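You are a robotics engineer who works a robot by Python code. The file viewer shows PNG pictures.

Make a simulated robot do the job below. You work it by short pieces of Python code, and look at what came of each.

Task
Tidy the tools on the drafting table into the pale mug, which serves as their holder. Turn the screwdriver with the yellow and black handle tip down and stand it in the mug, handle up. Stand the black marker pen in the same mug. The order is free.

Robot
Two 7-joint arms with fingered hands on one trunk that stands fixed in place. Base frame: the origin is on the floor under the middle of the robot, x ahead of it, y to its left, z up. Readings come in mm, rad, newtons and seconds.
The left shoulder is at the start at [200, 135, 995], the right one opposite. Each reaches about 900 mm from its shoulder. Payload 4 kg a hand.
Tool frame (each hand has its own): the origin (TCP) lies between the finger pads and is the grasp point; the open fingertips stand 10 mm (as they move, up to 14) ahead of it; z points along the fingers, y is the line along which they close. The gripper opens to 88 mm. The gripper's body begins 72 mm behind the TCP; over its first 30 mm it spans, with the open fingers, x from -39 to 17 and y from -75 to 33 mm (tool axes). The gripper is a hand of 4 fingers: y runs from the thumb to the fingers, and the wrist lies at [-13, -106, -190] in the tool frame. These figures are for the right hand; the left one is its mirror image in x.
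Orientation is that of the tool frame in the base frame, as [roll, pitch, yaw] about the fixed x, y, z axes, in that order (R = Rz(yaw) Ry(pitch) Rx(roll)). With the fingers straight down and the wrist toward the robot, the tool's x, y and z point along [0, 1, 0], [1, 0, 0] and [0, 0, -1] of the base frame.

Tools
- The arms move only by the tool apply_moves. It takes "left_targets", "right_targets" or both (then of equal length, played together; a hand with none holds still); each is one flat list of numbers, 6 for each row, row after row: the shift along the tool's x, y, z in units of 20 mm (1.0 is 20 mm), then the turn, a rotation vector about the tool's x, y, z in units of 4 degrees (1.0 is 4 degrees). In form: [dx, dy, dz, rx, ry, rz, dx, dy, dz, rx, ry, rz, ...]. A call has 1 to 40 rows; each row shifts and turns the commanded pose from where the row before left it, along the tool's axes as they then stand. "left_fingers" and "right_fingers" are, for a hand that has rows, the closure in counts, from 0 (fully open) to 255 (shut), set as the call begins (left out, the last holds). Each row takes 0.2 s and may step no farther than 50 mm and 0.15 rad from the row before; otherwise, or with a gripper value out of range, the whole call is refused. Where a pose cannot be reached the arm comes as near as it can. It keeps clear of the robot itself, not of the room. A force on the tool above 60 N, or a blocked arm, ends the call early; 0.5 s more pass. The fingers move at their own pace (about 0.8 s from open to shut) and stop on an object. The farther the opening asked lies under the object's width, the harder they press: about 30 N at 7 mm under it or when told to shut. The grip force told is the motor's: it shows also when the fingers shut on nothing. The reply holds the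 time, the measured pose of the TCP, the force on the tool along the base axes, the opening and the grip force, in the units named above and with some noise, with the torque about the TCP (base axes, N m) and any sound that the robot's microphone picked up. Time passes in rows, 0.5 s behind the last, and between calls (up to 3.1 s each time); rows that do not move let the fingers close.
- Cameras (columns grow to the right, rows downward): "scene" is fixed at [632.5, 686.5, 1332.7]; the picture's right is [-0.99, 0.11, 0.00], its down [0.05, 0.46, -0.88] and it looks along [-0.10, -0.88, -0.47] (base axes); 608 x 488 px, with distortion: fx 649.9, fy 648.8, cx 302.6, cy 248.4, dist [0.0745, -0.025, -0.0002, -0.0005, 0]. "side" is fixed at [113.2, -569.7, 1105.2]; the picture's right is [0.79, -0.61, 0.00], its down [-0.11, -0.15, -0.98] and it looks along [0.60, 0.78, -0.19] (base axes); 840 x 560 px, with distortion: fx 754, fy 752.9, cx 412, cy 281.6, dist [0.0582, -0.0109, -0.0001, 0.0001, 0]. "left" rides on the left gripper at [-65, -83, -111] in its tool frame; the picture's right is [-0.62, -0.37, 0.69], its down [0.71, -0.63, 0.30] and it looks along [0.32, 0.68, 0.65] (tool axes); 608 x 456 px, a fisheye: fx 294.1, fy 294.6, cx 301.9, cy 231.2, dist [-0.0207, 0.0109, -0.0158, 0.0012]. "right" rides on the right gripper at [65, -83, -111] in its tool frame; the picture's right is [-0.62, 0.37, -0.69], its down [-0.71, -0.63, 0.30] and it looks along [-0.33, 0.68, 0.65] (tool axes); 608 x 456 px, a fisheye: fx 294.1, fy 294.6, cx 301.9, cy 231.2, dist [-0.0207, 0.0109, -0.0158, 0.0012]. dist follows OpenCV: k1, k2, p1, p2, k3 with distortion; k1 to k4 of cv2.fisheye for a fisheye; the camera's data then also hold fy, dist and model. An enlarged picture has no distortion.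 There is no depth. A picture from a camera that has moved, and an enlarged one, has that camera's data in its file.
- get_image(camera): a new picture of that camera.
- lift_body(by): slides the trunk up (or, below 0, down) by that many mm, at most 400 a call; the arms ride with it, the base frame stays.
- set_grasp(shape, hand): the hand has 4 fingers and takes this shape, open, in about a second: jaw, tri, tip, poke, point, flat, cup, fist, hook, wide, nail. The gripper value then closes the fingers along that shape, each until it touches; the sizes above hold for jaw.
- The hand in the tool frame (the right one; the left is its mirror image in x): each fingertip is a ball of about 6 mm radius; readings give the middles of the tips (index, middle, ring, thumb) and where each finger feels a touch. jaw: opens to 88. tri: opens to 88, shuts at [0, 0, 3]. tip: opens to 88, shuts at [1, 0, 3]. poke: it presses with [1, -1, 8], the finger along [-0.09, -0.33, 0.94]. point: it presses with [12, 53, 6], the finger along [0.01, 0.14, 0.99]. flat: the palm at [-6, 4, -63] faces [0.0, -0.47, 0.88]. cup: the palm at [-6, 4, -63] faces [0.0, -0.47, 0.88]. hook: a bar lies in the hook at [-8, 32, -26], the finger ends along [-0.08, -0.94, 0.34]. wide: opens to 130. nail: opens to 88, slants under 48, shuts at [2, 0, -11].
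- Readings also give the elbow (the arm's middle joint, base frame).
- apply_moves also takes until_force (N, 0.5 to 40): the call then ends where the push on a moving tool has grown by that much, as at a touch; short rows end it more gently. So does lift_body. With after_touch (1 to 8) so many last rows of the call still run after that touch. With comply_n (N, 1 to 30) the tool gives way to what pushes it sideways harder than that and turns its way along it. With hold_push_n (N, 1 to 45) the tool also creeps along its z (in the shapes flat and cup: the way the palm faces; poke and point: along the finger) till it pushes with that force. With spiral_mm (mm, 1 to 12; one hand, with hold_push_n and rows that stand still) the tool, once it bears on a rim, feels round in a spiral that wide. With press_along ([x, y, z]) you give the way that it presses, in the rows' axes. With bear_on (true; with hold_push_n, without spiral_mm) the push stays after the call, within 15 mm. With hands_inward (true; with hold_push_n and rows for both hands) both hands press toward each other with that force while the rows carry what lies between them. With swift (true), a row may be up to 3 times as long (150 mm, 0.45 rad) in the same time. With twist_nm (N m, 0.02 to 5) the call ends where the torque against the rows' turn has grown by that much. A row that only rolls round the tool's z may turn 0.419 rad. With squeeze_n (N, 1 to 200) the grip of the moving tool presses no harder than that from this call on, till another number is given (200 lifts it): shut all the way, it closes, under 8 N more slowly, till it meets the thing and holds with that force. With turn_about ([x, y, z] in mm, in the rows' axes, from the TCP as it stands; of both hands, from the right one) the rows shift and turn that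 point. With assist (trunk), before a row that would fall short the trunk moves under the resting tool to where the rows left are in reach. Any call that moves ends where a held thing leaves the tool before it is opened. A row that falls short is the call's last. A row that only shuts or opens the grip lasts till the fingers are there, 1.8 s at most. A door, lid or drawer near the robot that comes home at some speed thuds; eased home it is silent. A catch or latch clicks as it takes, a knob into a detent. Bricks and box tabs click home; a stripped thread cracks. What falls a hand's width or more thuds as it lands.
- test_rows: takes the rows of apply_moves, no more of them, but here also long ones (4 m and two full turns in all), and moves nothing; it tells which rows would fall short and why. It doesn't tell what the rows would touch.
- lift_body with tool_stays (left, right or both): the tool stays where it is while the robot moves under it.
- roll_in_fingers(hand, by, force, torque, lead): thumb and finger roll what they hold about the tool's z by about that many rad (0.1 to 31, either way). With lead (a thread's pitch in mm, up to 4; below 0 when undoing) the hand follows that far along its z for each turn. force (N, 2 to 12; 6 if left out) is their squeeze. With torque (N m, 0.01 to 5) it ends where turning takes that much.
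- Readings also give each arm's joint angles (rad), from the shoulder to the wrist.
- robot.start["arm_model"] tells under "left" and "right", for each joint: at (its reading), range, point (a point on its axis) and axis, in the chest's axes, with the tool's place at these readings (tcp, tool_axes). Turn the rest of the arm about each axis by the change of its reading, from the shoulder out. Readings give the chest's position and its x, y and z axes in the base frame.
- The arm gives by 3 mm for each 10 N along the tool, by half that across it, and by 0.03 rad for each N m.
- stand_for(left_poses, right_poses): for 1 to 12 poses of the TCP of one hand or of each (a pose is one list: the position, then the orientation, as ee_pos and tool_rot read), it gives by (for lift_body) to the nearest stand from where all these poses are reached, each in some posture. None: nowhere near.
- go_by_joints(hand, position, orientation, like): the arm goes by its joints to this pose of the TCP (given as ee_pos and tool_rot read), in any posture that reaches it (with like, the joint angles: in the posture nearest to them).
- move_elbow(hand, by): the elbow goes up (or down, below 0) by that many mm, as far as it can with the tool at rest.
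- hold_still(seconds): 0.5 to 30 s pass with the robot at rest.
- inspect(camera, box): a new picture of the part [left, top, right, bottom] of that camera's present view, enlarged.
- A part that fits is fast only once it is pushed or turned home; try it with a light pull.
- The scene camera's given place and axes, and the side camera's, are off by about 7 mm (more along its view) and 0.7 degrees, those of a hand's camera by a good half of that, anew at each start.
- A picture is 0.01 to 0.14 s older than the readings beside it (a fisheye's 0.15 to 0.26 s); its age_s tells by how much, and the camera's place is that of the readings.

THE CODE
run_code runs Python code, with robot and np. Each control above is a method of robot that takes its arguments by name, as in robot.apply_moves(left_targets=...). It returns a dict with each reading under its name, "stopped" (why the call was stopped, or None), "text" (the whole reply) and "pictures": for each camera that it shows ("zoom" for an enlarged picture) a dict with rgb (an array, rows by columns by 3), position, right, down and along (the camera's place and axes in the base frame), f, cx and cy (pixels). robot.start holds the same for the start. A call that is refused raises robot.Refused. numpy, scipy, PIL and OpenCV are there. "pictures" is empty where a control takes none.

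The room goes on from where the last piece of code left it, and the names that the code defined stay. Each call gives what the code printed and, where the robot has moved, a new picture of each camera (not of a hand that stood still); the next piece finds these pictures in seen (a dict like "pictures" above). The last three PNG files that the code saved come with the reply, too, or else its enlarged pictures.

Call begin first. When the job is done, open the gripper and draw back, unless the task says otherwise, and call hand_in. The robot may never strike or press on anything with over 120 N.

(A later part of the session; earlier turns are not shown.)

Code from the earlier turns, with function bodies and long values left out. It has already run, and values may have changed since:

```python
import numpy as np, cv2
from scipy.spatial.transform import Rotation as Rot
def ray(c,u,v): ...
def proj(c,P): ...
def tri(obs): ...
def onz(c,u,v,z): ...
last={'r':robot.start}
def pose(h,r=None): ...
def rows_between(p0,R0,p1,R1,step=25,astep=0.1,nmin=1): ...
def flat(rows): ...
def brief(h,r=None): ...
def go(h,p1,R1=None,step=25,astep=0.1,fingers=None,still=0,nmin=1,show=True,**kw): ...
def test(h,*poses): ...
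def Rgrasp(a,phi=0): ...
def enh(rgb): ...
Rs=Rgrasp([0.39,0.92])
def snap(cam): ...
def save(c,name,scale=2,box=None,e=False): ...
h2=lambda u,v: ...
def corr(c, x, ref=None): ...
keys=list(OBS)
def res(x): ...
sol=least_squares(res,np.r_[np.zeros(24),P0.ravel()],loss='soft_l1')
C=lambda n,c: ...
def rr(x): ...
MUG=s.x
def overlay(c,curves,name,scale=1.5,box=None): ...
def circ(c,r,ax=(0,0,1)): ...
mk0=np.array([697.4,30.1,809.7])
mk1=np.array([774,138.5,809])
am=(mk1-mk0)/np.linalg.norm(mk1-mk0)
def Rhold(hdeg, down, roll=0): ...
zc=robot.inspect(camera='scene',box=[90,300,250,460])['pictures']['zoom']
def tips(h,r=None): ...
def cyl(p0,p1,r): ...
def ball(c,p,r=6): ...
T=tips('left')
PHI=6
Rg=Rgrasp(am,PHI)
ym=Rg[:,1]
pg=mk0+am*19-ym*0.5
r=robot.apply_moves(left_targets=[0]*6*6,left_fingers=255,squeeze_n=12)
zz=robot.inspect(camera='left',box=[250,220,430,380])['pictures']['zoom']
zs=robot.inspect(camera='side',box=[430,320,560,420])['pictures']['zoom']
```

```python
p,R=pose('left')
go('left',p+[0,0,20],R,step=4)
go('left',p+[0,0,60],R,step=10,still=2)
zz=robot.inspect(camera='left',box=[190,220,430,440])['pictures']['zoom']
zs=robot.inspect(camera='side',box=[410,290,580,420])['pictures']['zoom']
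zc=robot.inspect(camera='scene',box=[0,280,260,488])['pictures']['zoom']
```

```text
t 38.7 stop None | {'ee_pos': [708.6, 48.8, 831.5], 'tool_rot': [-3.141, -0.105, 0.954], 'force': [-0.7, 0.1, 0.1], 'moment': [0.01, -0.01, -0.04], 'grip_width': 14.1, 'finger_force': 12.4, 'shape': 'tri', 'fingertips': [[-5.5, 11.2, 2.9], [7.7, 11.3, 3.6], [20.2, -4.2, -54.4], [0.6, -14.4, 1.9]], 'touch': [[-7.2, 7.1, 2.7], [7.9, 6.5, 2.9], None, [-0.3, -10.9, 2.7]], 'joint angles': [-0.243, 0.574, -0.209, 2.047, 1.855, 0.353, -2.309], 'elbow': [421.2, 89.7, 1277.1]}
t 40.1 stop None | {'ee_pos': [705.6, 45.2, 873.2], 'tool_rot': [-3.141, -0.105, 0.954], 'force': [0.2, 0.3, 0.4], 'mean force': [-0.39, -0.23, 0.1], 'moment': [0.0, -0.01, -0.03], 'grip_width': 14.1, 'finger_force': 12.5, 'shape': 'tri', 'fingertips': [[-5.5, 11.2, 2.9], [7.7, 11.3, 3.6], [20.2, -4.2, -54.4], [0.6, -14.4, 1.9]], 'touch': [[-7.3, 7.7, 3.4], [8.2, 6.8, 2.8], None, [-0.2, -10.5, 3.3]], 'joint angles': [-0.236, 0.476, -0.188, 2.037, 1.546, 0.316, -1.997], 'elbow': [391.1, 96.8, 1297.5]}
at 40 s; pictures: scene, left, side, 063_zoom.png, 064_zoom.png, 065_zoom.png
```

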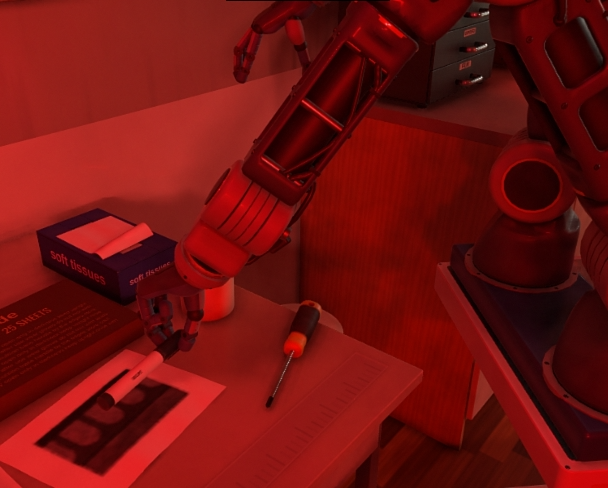

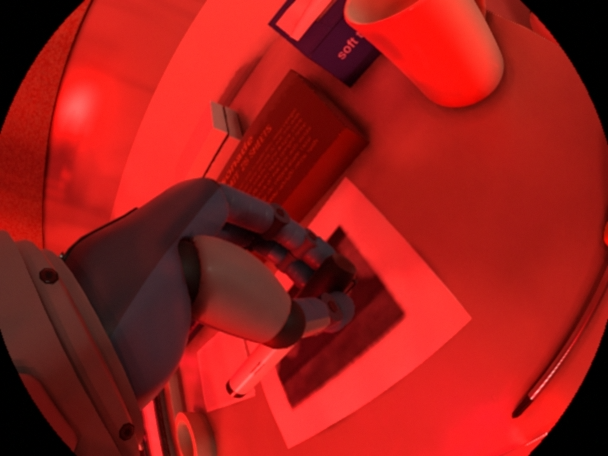

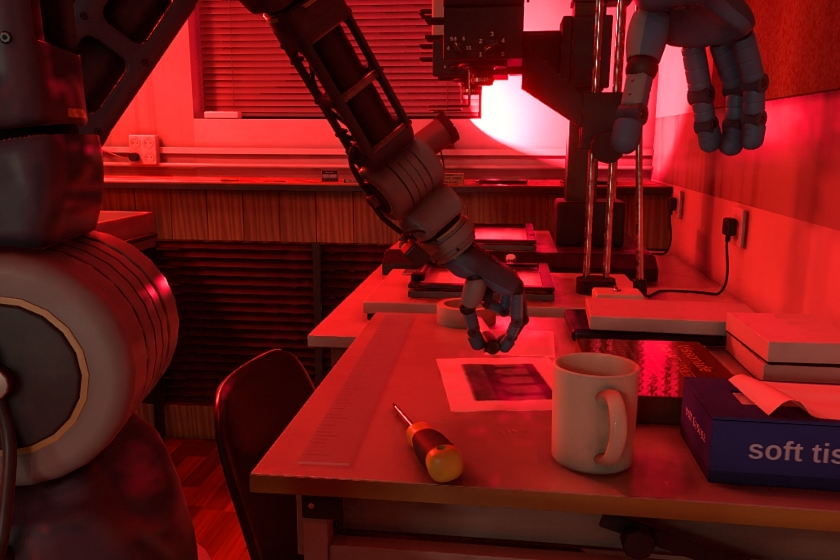

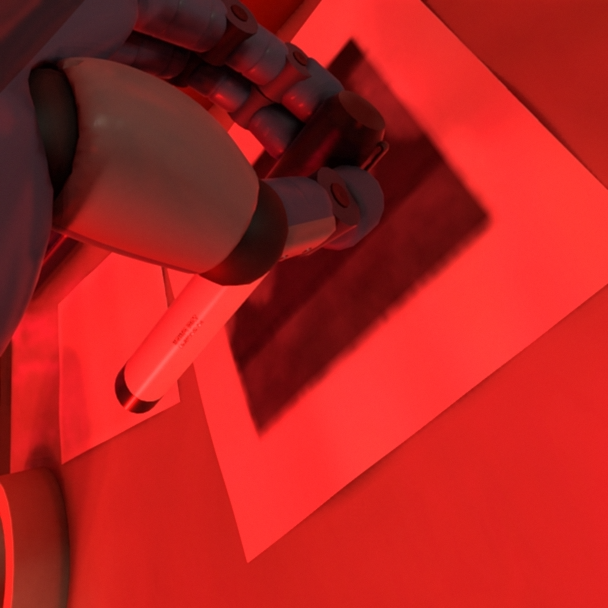

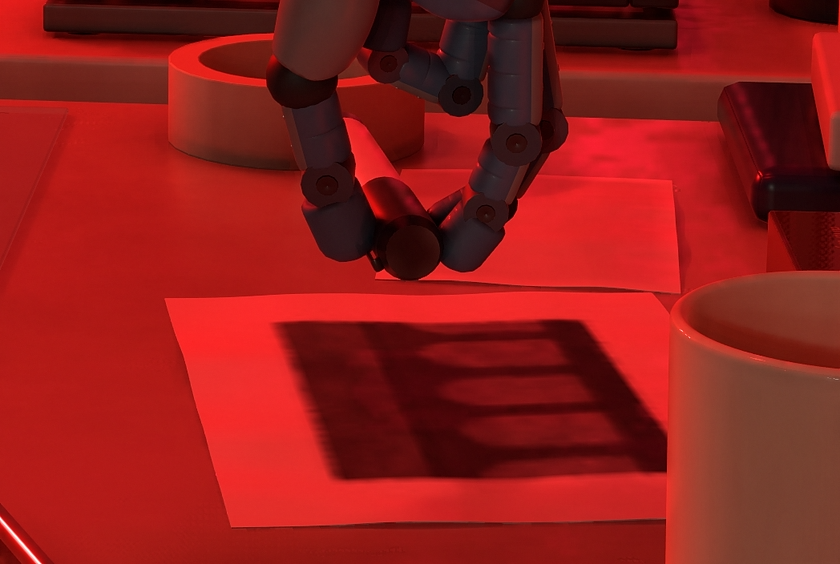

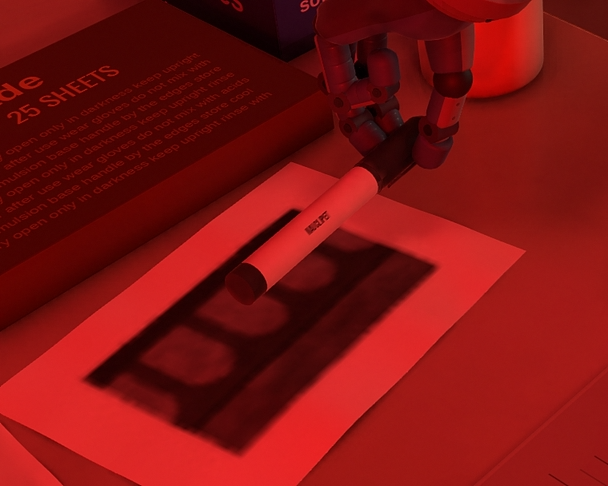

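```python
cl,cs,cc=C('left',zz),C('side',zs),C('scene',zc)
old={k:p for k,p in zip(keys,sol.x[24:].reshape(-1,3))}
n1=tri([(cs,232,527),(cc,526,252),(C('left',seen['left']),472,318)])
n2=tri([(cc,292,162),(C('left',seen['left']),345,177)])
n4=tri([(cs,164,298),(cl,248,562)])
for k,n in(('c1',n1),('c2',n2),('c4',n4)):print(k,old[k].round(1),n)
cen0=(old['c2']+old['c4'])/2;cen1=(n2[0]+n4[0])/2
ang=lambda d:np.degrees(np.arctan2(d[1],d[0]))
print('shift',cen1-cen0,'turn',ang(n4[0]-n1[0])-ang(old['c4']-old['c1']))
p,R=pose('left')
e0=tri([(cs,413,251),(cl,362,118)]);e1=tri([(cc,239,289),(cl,133,392)])
print(e0,e1,R.T@(e0[0]-p),R.T@(e1[0]-p))
```

```text
c1 [620.5  76.4 800.4] (array([645.2,  48.4, 799.9]), [0.5, 0.4, 0.3])
c2 [738.6 -30.1 800.2] (array([775.9, -41.8, 799.9]), [0.3, 0.3])
c4 [760.6 231.5 800.4] (array([761.8, 216.9, 801.6]), [0.0, 0.0])
shift [ 19.26259665 -13.16164069   0.45901908] turn 7.404197381424488
(array([692.9,  33.6, 869.4]), [1.3, 1.3]) (array([768.6, 143.5, 868.3]), [0.5, 0.5]) [-17.11422446  -3.64891994   2.01958029] [115.47170872  -5.45767233  17.09965784]
at 40 s; pictures: none, as the robot has not moved
```

```python
MT0=np.array([-17.1,-3.5,2.0]);MT1=np.array([115.5,-5.4,17.0])
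go('left',[720,30,1020],R,step=25)
M=np.array([MUG[0],MUG[1],0])
def hv(d):return np.array([np.cos(np.radians(d)),np.sin(np.radians(d)),0])
Z=np.array([0,0,1.])
for hd in(-130,-120):
    print('marker',hd);test('left',([720,-20,1050],Rhold(hd,8)),(M+1040*Z,Rhold(hd,8)),(M+960*Z,Rhold(hd,8)),(M+hv(hd)*25+915*Z,Rhold(hd,32)))
for hd in(-30,-45,-60,-75,-90):
    print('sd',hd);test('left',([540,-45,816],Rs),([560,-45,1000],Rs),([660,-60,1060],Rhold(hd,45)),(M+1075*Z,Rhold(hd,10)),(M+980*Z,Rhold(hd,10)),(M+hv(hd)*45+940*Z,Rhold(hd,38)))
```

```text
t 42.5 stop None | {'ee_pos': [720.5, 29.0, 1018.7], 'tool_rot': [-3.141, -0.105, 0.954], 'force': [0.1, 0.0, 0.9], 'moment': [-0.04, 0.05, 0.01], 'grip_width': 13.4, 'finger_force': 11.9, 'shape': 'tri', 'fingertips': [[-6.8, 9.7, 2.7], [7.7, 11.3, 3.6], [21.1, -3.7, -54.8], [0.6, -14.4, 1.9]], 'touch': [[-7.2, 6.9, 3.2], [7.7, 6.5, 3.0], None, [-0.4, -11.5, 2.8]], 'joint angles': [-0.527, 0.305, -0.501, 1.803, 0.754, 0.565, -1.103], 'elbow': [330.3, 82.9, 1332.9]}
marker -130
every row is in reach
left fingertips at the last pose, as now bent (base frame): [[659.0, -160.0, 920.0], [665.0, -154.0, 907.0], [690.0, -102.0, 927.0], [642.0, -140.0, 915.0]]
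marker -120
every row is in reach
left fingertips at the last pose, as now bent (base frame): [[664.0, -161.0, 920.0], [669.0, -155.0, 907.0], [685.0, -99.0, 927.0], [645.0, -145.0, 915.0]]
sd -30
left hand would fall short: row 6, 7 (row 6: the arm would meet the other arm; short by 44.0 mm and 0.0 rad; another posture of the arm reaches the last pose; with assist the robot looks for a place from which the rows are in reach)
left fingertips at the last pose, as now bent (base frame): [[721.0, -146.0, 944.0], [713.0, -141.0, 933.0], [660.0, -126.0, 958.0], [704.0, -165.0, 939.0]]
sd -45
left hand would fall short: row 7 (row 7: the arm would meet the other arm; short by 5.0 mm and 0.035 rad; another posture of the arm reaches the last pose; with assist the robot looks for a place from which the rows are in reach)
left fingertips at the last pose, as now bent (base frame): [[715.0, -159.0, 944.0], [709.0, -151.0, 932.0], [661.0, -124.0, 958.0], [693.0, -173.0, 939.0]]
sd -60
every row is in reach
left fingertips at the last pose, as now bent (base frame): [[706.0, -169.0, 944.0], [702.0, -160.0, 932.0], [663.0, -121.0, 958.0], [681.0, -177.0, 939.0]]
sd -75
every row is in reach
left fingertips at the last pose, as now bent (base frame): [[694.0, -177.0, 944.0], [693.0, -167.0, 932.0], [665.0, -119.0, 958.0], [669.0, -178.0, 939.0]]
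sd -90
every row is in reach
left fingertips at the last pose, as now bent (base frame): [[681.0, -181.0, 944.0], [682.0, -172.0, 932.0], [668.0, -118.0, 958.0], [656.0, -176.0, 939.0]]
at 42 s; pictures: scene, left, side
```

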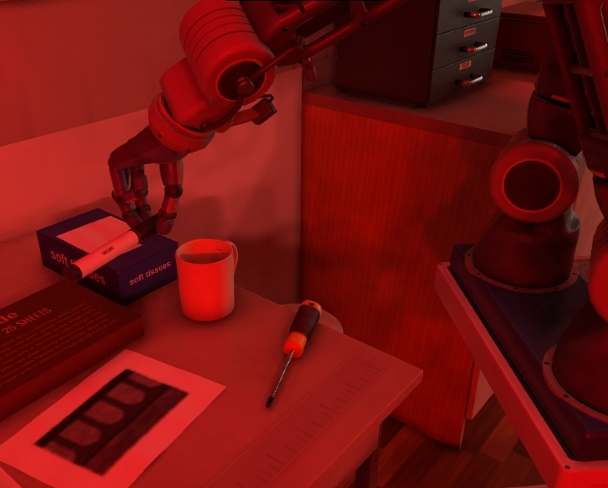

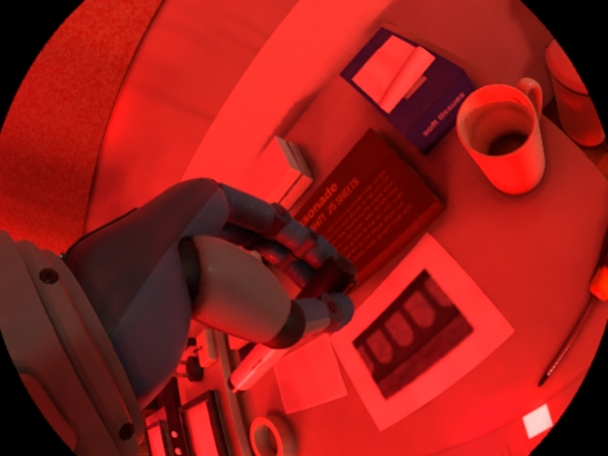

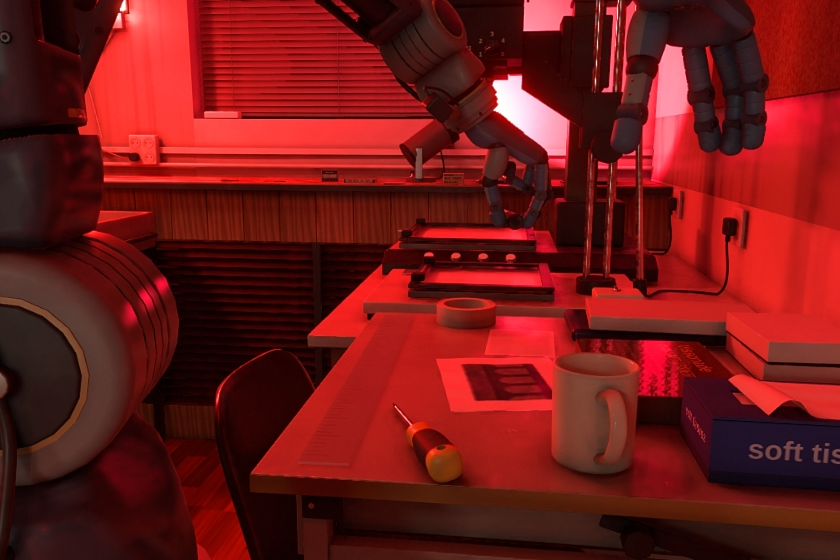

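```python
HM=-130
Rv=Rhold(HM,6.5)
go('left',[715,-20,1060],Rv,step=20,astep=0.08)
tgt=M+920*Z-Rv@MT1
go('left',tgt+20*Z,Rv,step=20)
go('left',tgt,Rv,step=8,still=3)
zs=robot.inspect(camera='side',box=[480,150,720,420])['pictures']['zoom']
zc=robot.inspect(camera='scene',box=[110,110,330,330])['pictures']['zoom']
zr=robot.inspect(camera='right',box=[70,60,260,240])['pictures']['zoom']
def held(t0,t1,r):
    p,R=pose('left');return cyl(p+R@t0,p+R@t1,r)
for c,n,nm in[(zr,'right','o1.png'),(zs,'side','o2.png'),(zc,'scene','o3.png')]:
    overlay(C(n,c),held(MT0,MT1,8.5)+[circ(MUG[:3],MUG[3])],nm,1.2)
```

```text
t 46.9 stop None | {'ee_pos': [717.1, -18.4, 1061.0], 'tool_rot': [-3.141, 1.453, 0.876], 'force': [-0.9, -0.2, -0.8], 'moment': [0.01, 0.02, 0.01], 'grip_width': 13.4, 'finger_force': 12.7, 'shape': 'tri', 'fingertips': [[-6.8, 9.7, 2.7], [7.7, 11.3, 3.6], [21.1, -3.7, -54.8], [0.6, -14.4, 1.9]], 'touch': [[-7.1, 7.2, 2.8], [8.0, 7.2, 2.5], None, [-0.7, -11.2, 3.3]], 'joint angles': [0.014, 0.775, -0.152, 1.424, 1.48, 1.714, -0.717], 'elbow': [477.3, 143.1, 1228.9]}
t 49.1 stop None | {'ee_pos': [677.0, -130.9, 1056.2], 'tool_rot': [-3.141, 1.451, 0.876], 'force': [-0.2, 0.1, 0.0], 'moment': [-0.02, -0.07, -0.01], 'grip_width': 13.1, 'finger_force': 11.5, 'shape': 'tri', 'fingertips': [[-6.1, 10.2, 2.6], [8.6, 9.5, 2.7], [21.1, -3.7, -54.8], [-0.8, -15.0, 1.9]], 'touch': [[-6.1, 6.3, 3.0], [6.4, 6.4, 3.3], None, [-0.7, -10.4, 3.2]], 'joint angles': [-0.166, 0.677, -0.096, 1.623, 1.574, 1.515, -0.796], 'elbow': [453.8, 95.7, 1252.8]}
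t 50.4 stop None | {'ee_pos': [674.7, -131.3, 1037.4], 'tool_rot': [3.114, 1.46, 0.847], 'force': [-0.5, 0.2, -0.7], 'mean force': [-0.41, -0.1, -0.48], 'moment': [0.02, 0.01, 0.0], 'grip_width': 12.4, 'finger_force': 11.5, 'shape': 'tri', 'fingertips': [[-6.1, 10.2, 2.6], [6.9, 10.2, 3.2], [21.1, -3.7, -54.8], [-0.1, -15.5, 2.2]], 'touch': [[-5.7, 6.7, 3.2], [7.1, 7.5, 2.5], None, [0.3, -10.7, 2.9]], 'joint angles': [-0.162, 0.71, -0.087, 1.639, 1.585, 1.515, -0.843], 'elbow': [461.4, 95.2, 1244.1]}
at 50 s; pictures: scene, left, side, o1.png, o2.png, o3.png
```

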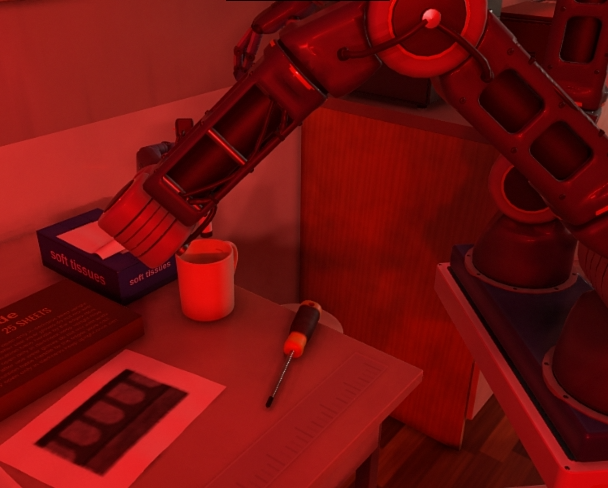

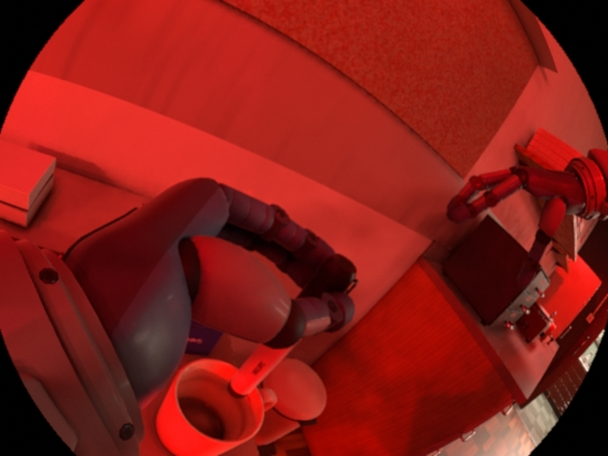

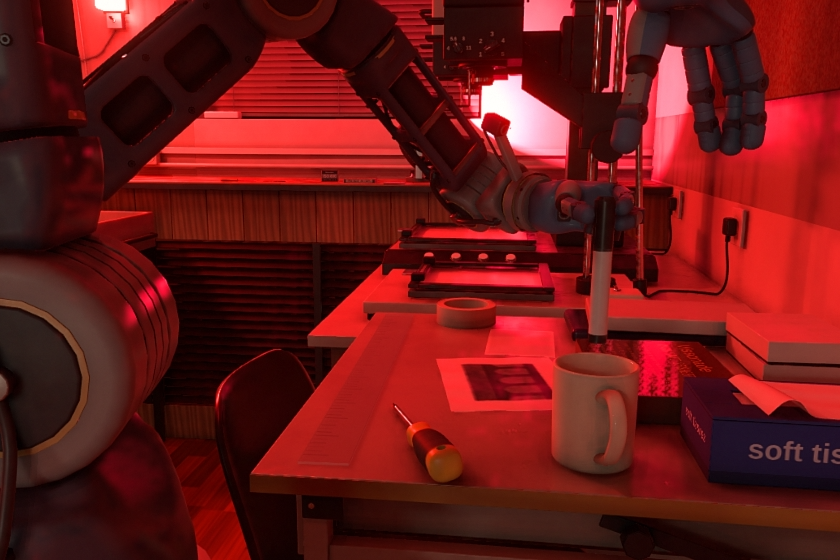

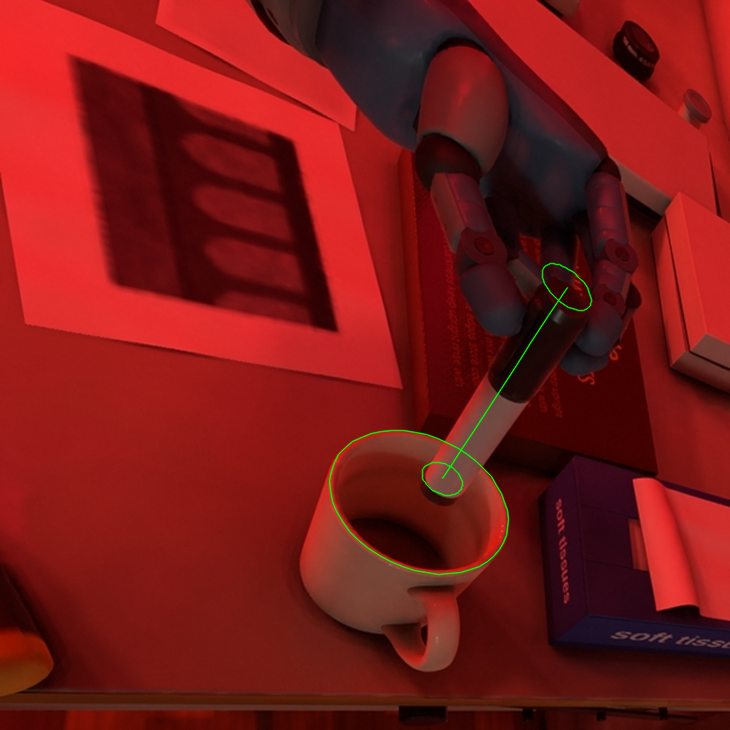

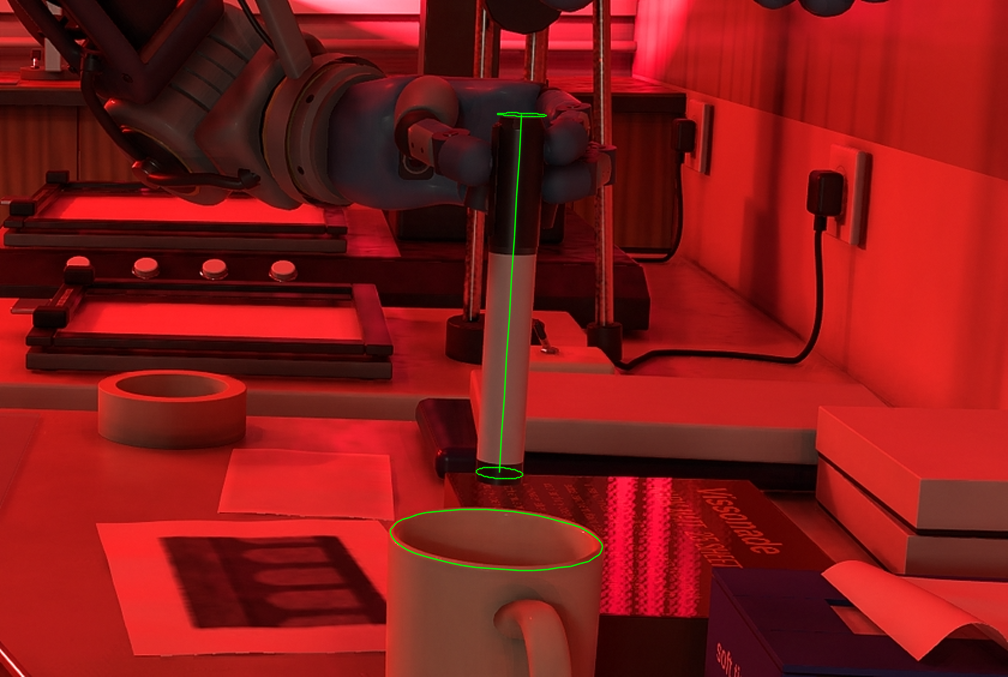

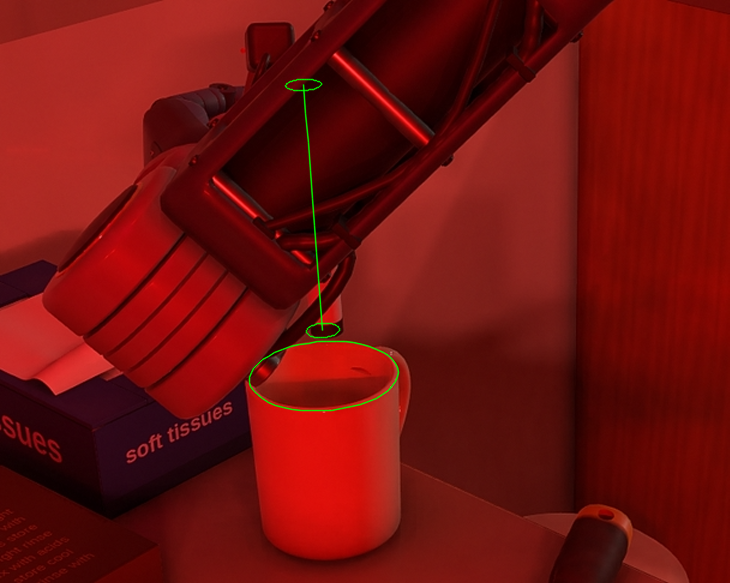

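```python
MT1=np.array([118.5,-5,17.5]);MT0=np.array([-16.5,-4,2])
h=hv(HM)
R1=Rhold(HM,6.5+8);go('left',M+875*Z-h*4-R1@MT1,R1,step=10,astep=0.04,until_force=4)
if not last['r']['stopped']:
    R2=Rhold(HM,6.5+26);go('left',M+824*Z-h*20-R2@MT1,R2,step=8,astep=0.04,until_force=4,still=2)
p,R=pose('left');print('bottom',p+R@MT1-M)
zs=robot.inspect(camera='side',box=[480,250,720,480])['pictures']['zoom']
zr=robot.inspect(camera='right',box=[70,90,230,250])['pictures']['zoom']
for c,n,nm in[(zr,'right','o1.png'),(zs,'side','o2.png')]:
    overlay(C(n,c),held(MT0,MT1,8.5)+[circ(MUG[:3],MUG[3])],nm,1.2)
```

```text
t 52.7 stop None | {'ee_pos': [665.0, -140.4, 993.9], 'tool_rot': [-3.131, 1.319, 0.881], 'force': [0.5, 0.2, -1.3], 'moment': [0.02, 0.0, 0.0], 'grip_width': 12.4, 'finger_force': 11.7, 'shape': 'tri', 'fingertips': [[-6.1, 10.2, 2.6], [6.9, 10.2, 3.2], [21.1, -3.7, -54.8], [-0.1, -15.5, 2.2]], 'touch': [[-6.3, 7.2, 2.9], [7.1, 7.2, 2.9], None, [0.2, -11.5, 2.9]], 'joint angles': [-0.22, 0.723, -0.133, 1.686, 1.553, 1.433, -0.974], 'elbow': [460.4, 81.4, 1242.5]}
t 55.8 stop None | {'ee_pos': [654.2, -155.5, 932.2], 'tool_rot': [-3.14, 1.006, 0.871], 'force': [0.4, 0.0, 0.3], 'mean force': [-0.02, -0.37, -0.47], 'moment': [0.01, -0.01, -0.01], 'grip_width': 12.8, 'finger_force': 12.2, 'shape': 'tri', 'fingertips': [[-8.2, 10.3, 2.8], [8.3, 9.8, 3.0], [21.1, -3.7, -54.8], [-0.1, -15.5, 2.2]], 'touch': [[-8.1, 6.8, 3.0], [8.3, 7.2, 3.3], None, [-0.3, -11.1, 3.3]], 'joint angles': [-0.323, 0.696, -0.178, 1.768, 1.51, 1.187, -1.18], 'elbow': [451.2, 56.6, 1249.8]}
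bottom [ 12.71146025  15.19869969 822.74083845]
at 56 s; pictures: scene, left, side, o1.png, o2.png
```

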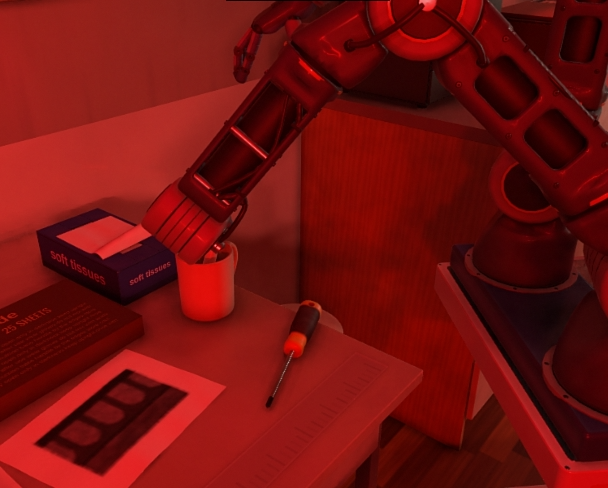

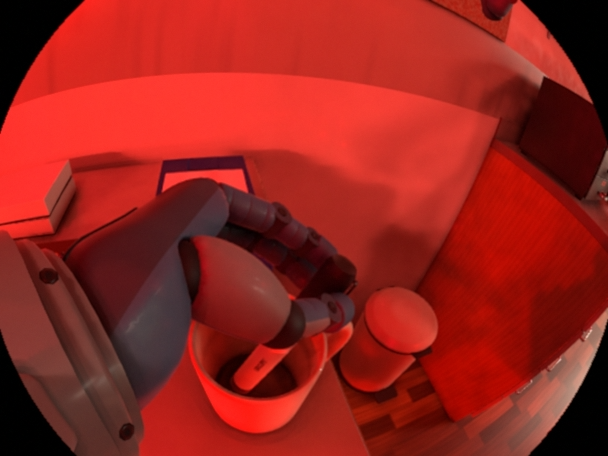

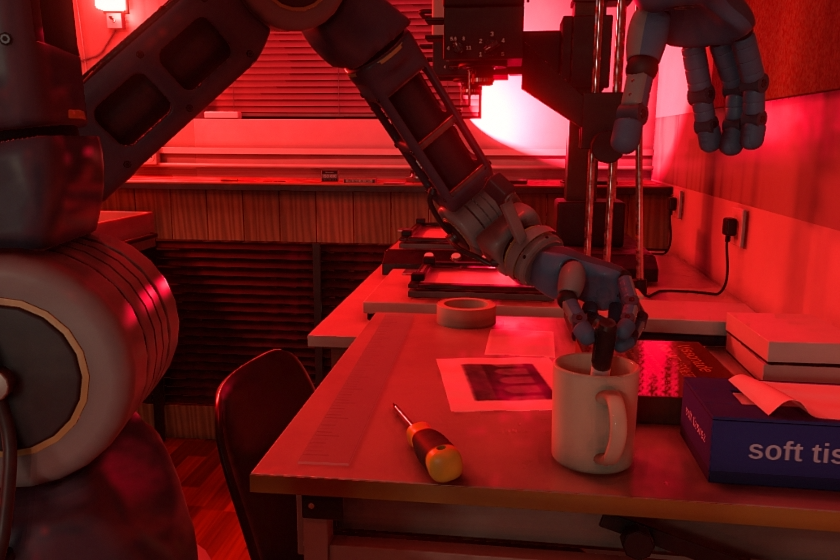

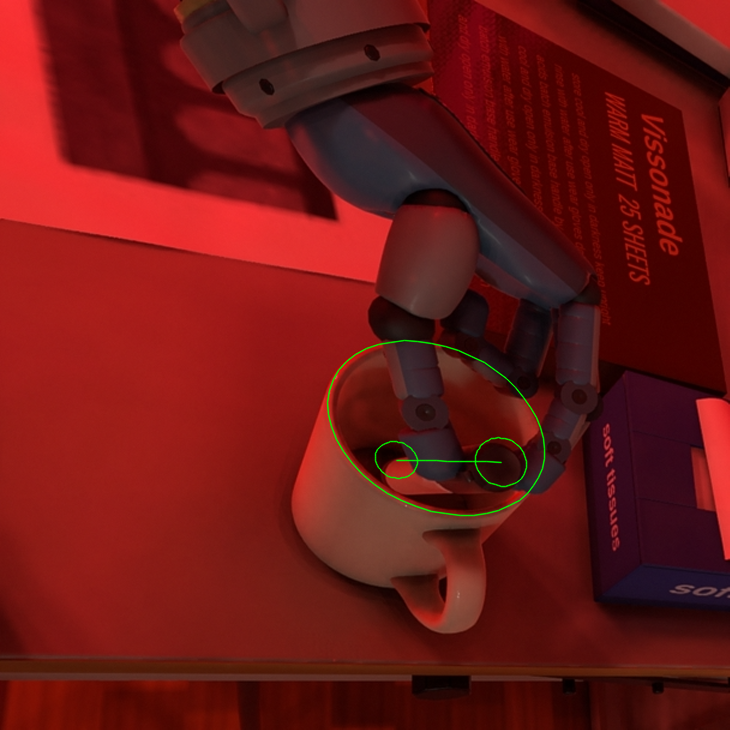

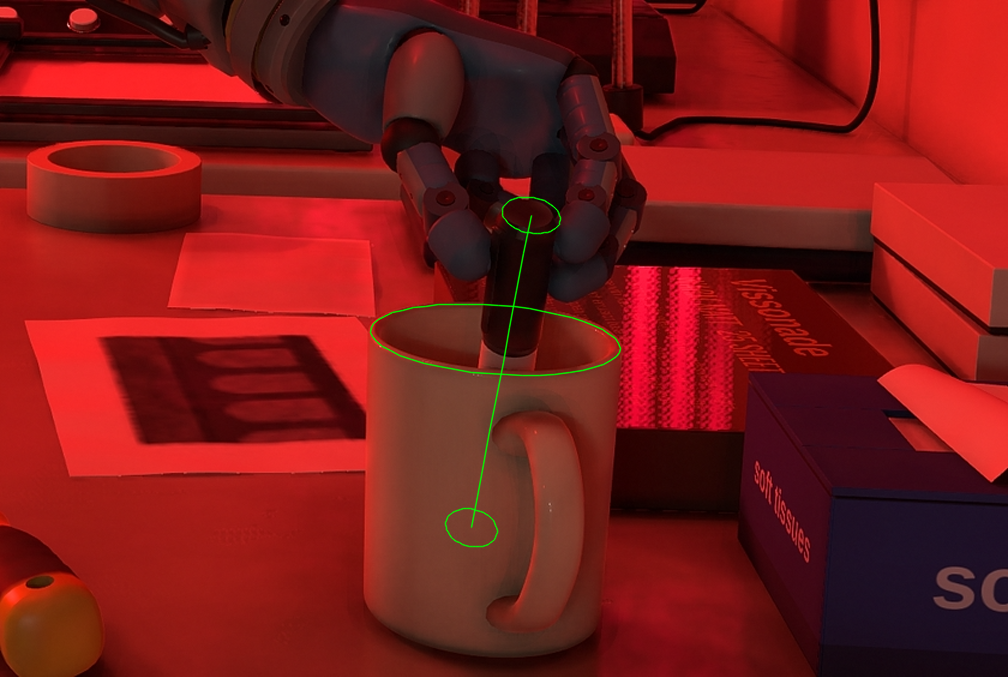

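```python
p,R=pose('left')
r=go('left',p+[0,0,-17],R,step=1.5,until_force=2.0)
p,R=pose('left');print('bottom',p+R@MT1-M)
zs=robot.inspect(camera='side',box=[500,270,700,480])['pictures']['zoom']
zr=robot.inspect(camera='right',box=[80,110,220,250])['pictures']['zoom']
```

```text
t 58.8 stop stopped in row 12 (left hand): the force on the tool changed by as much as was asked; the commanded pose now lies on the row's line, as far along as the tool got | {'ee_pos': [655.2, -154.9, 918.8], 'tool_rot': [-3.14, 1.006, 0.871], 'force': [0.3, -0.5, 0.6], 'moment': [0.01, 0.02, -0.01], 'grip_width': 12.8, 'finger_force': 11.9, 'shape': 'tri', 'fingertips': [[-7.2, 10.5, 3.8], [8.3, 9.8, 3.0], [21.1, -3.7, -54.8], [-1.0, -15.2, 2.4]], 'touch': [[-8.1, 5.9, 2.7], [8.3, 5.7, 2.0], None, [-1.3, -11.6, 2.6]], 'joint angles': [-0.316, 0.724, -0.168, 1.768, 1.522, 1.182, -1.208], 'elbow': [454.9, 59.0, 1241.1]}
bottom [ 13.71146025  15.79869969 809.34083845]
at 59 s; pictures: scene, left, side, 089_zoom.png, 090_zoom.png
```

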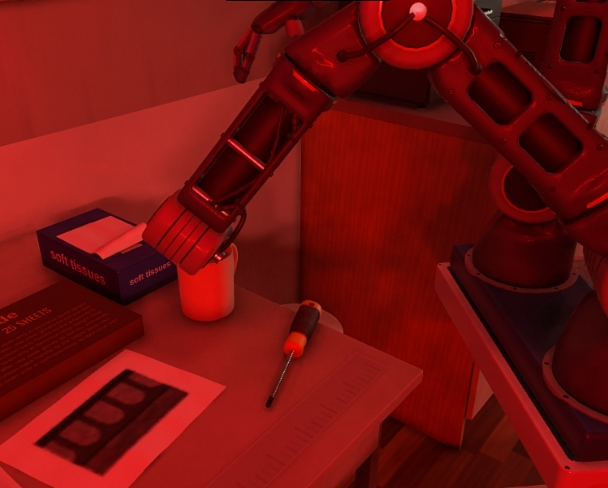

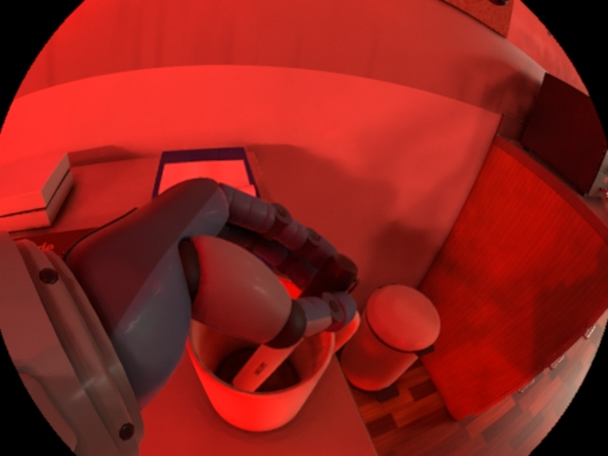

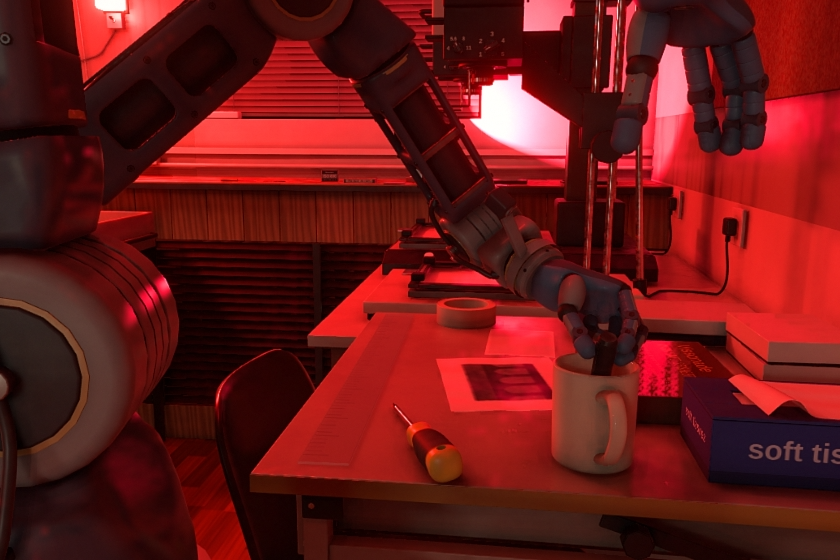

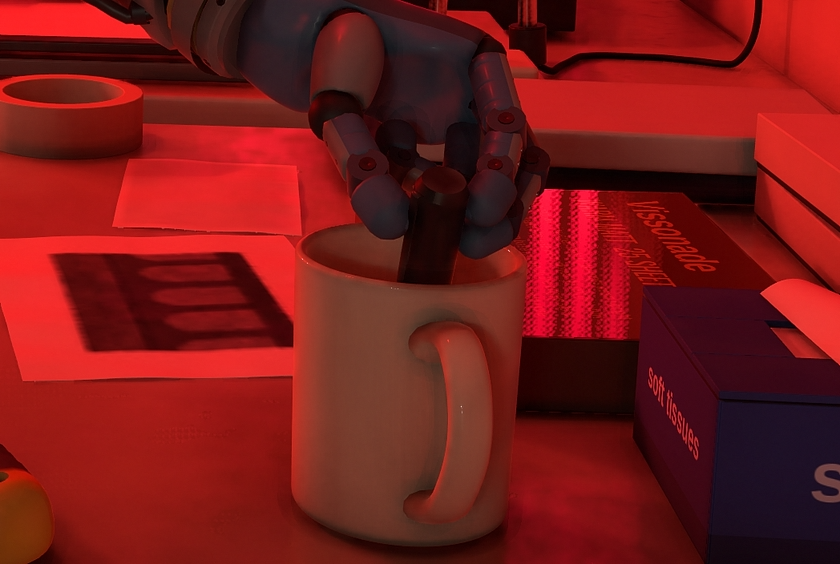

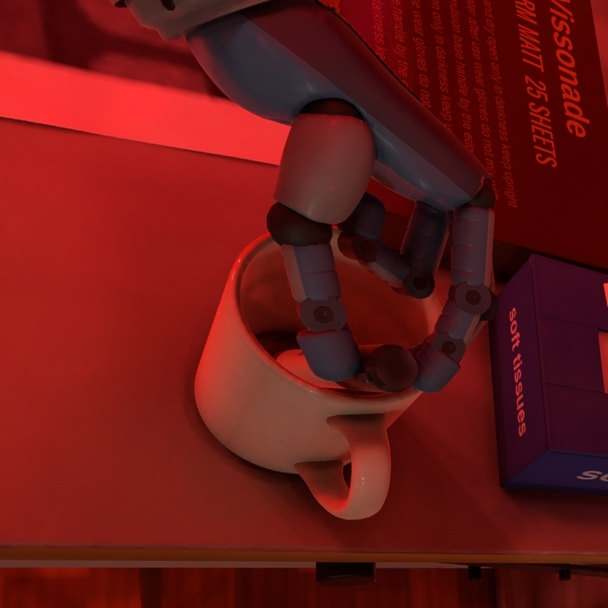

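```python
r=robot.apply_moves(left_targets=[0]*6*4,left_fingers=140);last['r']=r;brief('left')
p,R=pose('left')
go('left',p-R[:,2]*25+[0,0,15],R,step=6)
p,R=pose('left')
go('left',p-R[:,2]*30+[0,0,60],R,step=15,still=2)
zs=robot.inspect(camera='side',box=[500,270,700,480])['pictures']['zoom']
zr=robot.inspect(camera='right',box=[80,110,220,250])['pictures']['zoom']
```

```text
t 60.6 stop None | {'ee_pos': [655.2, -154.9, 918.9], 'tool_rot': [-3.14, 1.006, 0.871], 'force': [0.1, 0.2, -0.4], 'mean force': [-0.04, 0.13, 0.06], 'moment': [0.0, 0.02, 0.03], 'grip_width': 38.8, 'finger_force': 0.0, 'shape': 'tri', 'fingertips': [[-8.3, 25.5, 4.3], [7.9, 25.1, 2.1], [21.6, -6.5, -46.7], [0.6, -25.5, 3.3]], 'joint angles': [-0.318, 0.724, -0.169, 1.768, 1.522, 1.182, -1.208], 'elbow': [454.9, 59.0, 1241.1]}
t 62.3 stop None | {'ee_pos': [668.8, -140.2, 947.7], 'tool_rot': [-3.14, 1.006, 0.871], 'force': [0.3, 0.4, 0.2], 'moment': [0.01, -0.02, -0.02], 'grip_width': 38.8, 'finger_force': 0.0, 'shape': 'tri', 'fingertips': [[-8.3, 25.5, 4.3], [7.9, 25.1, 2.1], [21.6, -6.5, -46.7], [0.6, -25.5, 3.3]], 'joint angles': [-0.29, 0.695, -0.185, 1.712, 1.464, 1.22, -1.126], 'elbow': [451.8, 65.5, 1248.9]}
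t 63.9 stop None | {'ee_pos': [683.7, -118.9, 1025.2], 'tool_rot': [-3.14, 1.006, 0.871], 'force': [0.1, -0.4, -0.9], 'mean force': [-0.16, 0.22, 0.2], 'moment': [-0.02, -0.03, -0.02], 'grip_width': 38.8, 'finger_force': 0.1, 'shape': 'tri', 'fingertips': [[-8.3, 25.5, 4.3], [7.9, 25.1, 2.1], [21.1, -5.1, -46.0], [0.6, -25.5, 3.3]], 'joint angles': [-0.258, 0.595, -0.208, 1.609, 1.36, 1.295, -0.927], 'elbow': [427.2, 79.8, 1273.7]}
at 64 s; pictures: scene, left, side, 095_zoom.png, 096_zoom.png
```

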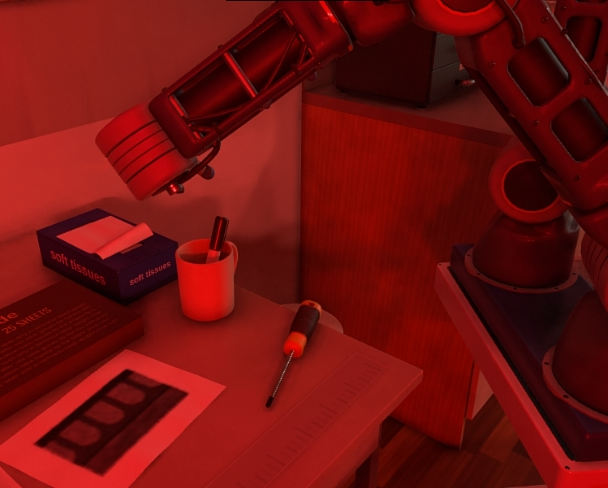

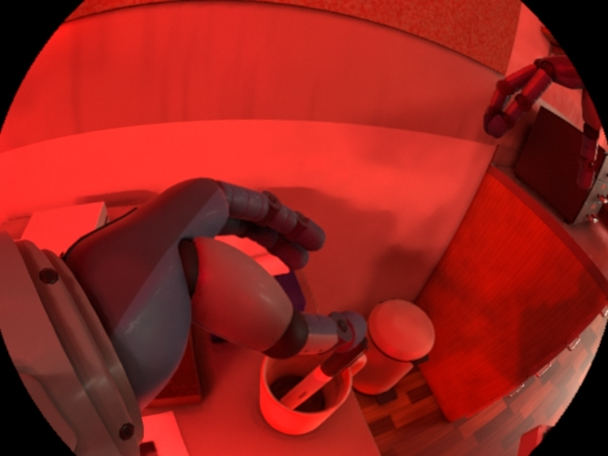

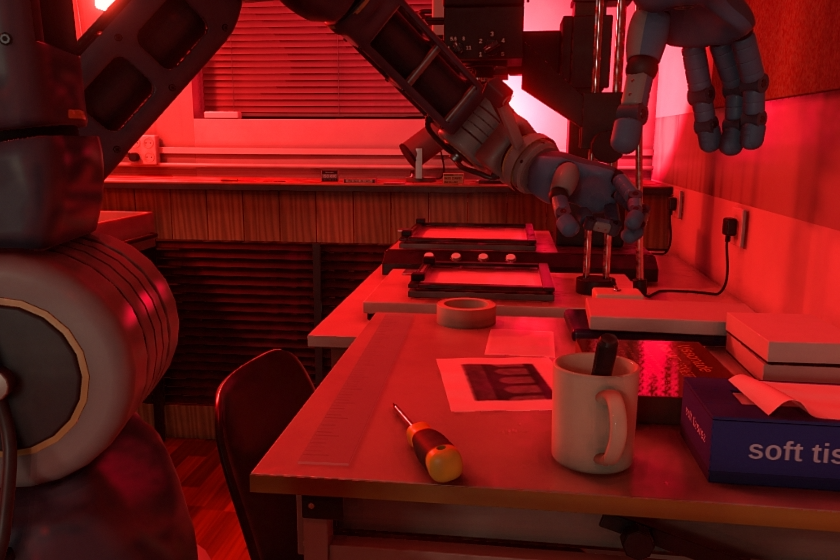

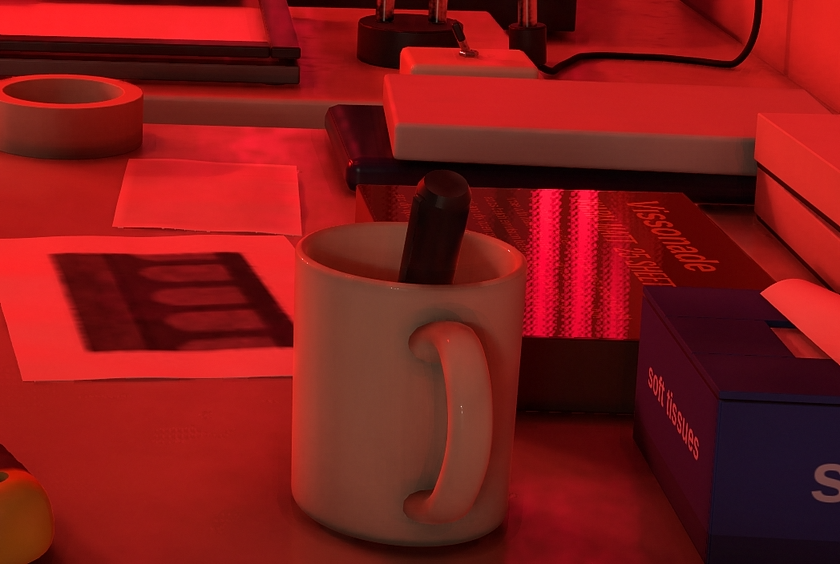

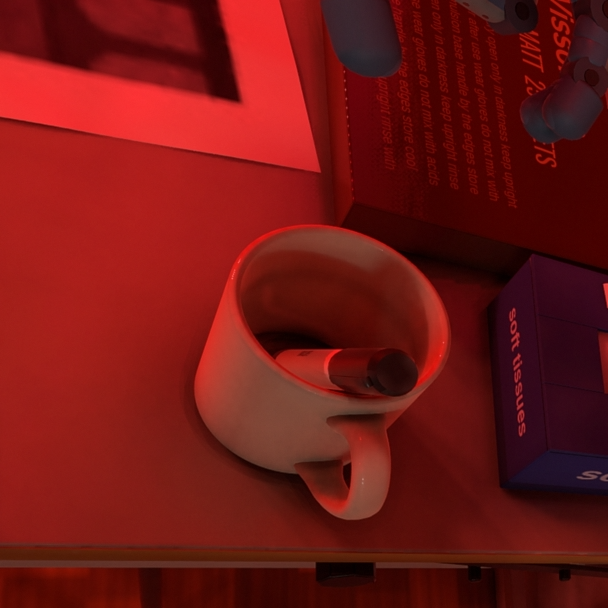

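```python
zl=robot.inspect(camera='left',box=[240,310,400,450])['pictures']['zoom']
zc=robot.inspect(camera='scene',box=[160,200,270,330])['pictures']['zoom']
print(tri([(C('side',zs),444,184),(C('right',zr),396,371),(C('scene',seen['scene']),222,219)]))
```

```text
(array([ 643.6, -162.7,  929.9]), [1.5, 1.0, 1.4])
at 64 s; pictures: 098_zoom.png, 099_zoom.png
```

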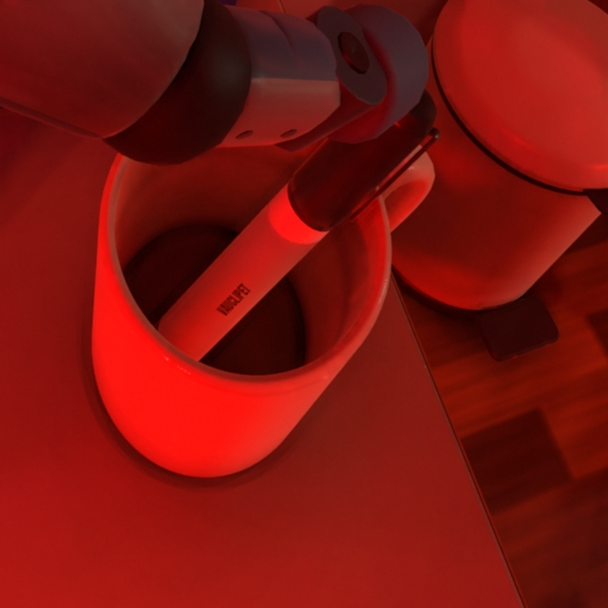

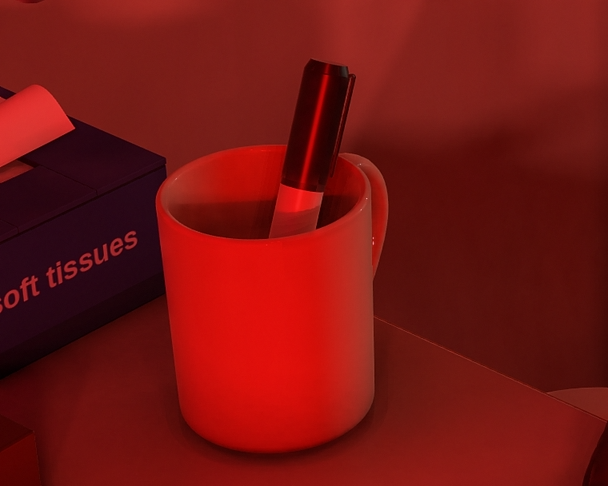

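```python
MKtop=np.array([643.6,-162.7,930]);U=hv(-128);V=hv(-38)
MKbot=M-20*U+809*Z
sd_tip=np.array([597.9,95,806]);sd_butt=np.array([520,-91,816.5])
asd=(sd_tip-sd_butt);print(np.linalg.norm(asd));asd/=np.linalg.norm(asd)
PS=5
Rsg=Rgrasp(asd,PS)
psg=sd_butt+asd*38;print(psg)
ST1=Rsg.T@(sd_tip-psg);print(ST1)
def Rlean(d,ang):return Rot.from_rotvec(np.cross(Z,d)*np.radians(ang)).as_matrix()
HS=-65
Rup=Rhold(HS,8)
Rf=Rlean(V,24)@Rup
tipf=M-12*U-25*V+806*Z
ax=Rf@(ST1/np.linalg.norm(ST1));print(ax)
test('left',([660,-40,1030],Rgrasp(asd,-20)),(psg+[20,0,130],Rsg),(psg,Rsg),(psg+[10,0,60],Rsg),([620,-40,1020],Rsg),([680,-60,1090],Rf),(tipf-ax*125-Rf@ST1,Rf),(tipf-Rf@ST1,Rf))
```

```text
201.9273631779507
[534.65972691 -55.99731444 814.52404194]
[1.62339724e+02 3.46524222e-14 2.27594879e+01]
[-0.32063498  0.25070196 -0.91342309]
every row is in reach
left fingertips at the last pose, as now bent (base frame): [[737.0, -142.0, 954.0], [730.0, -136.0, 941.0], [683.0, -105.0, 960.0], [688.0, -162.0, 957.0]]
at 64 s; pictures: scene, side
```

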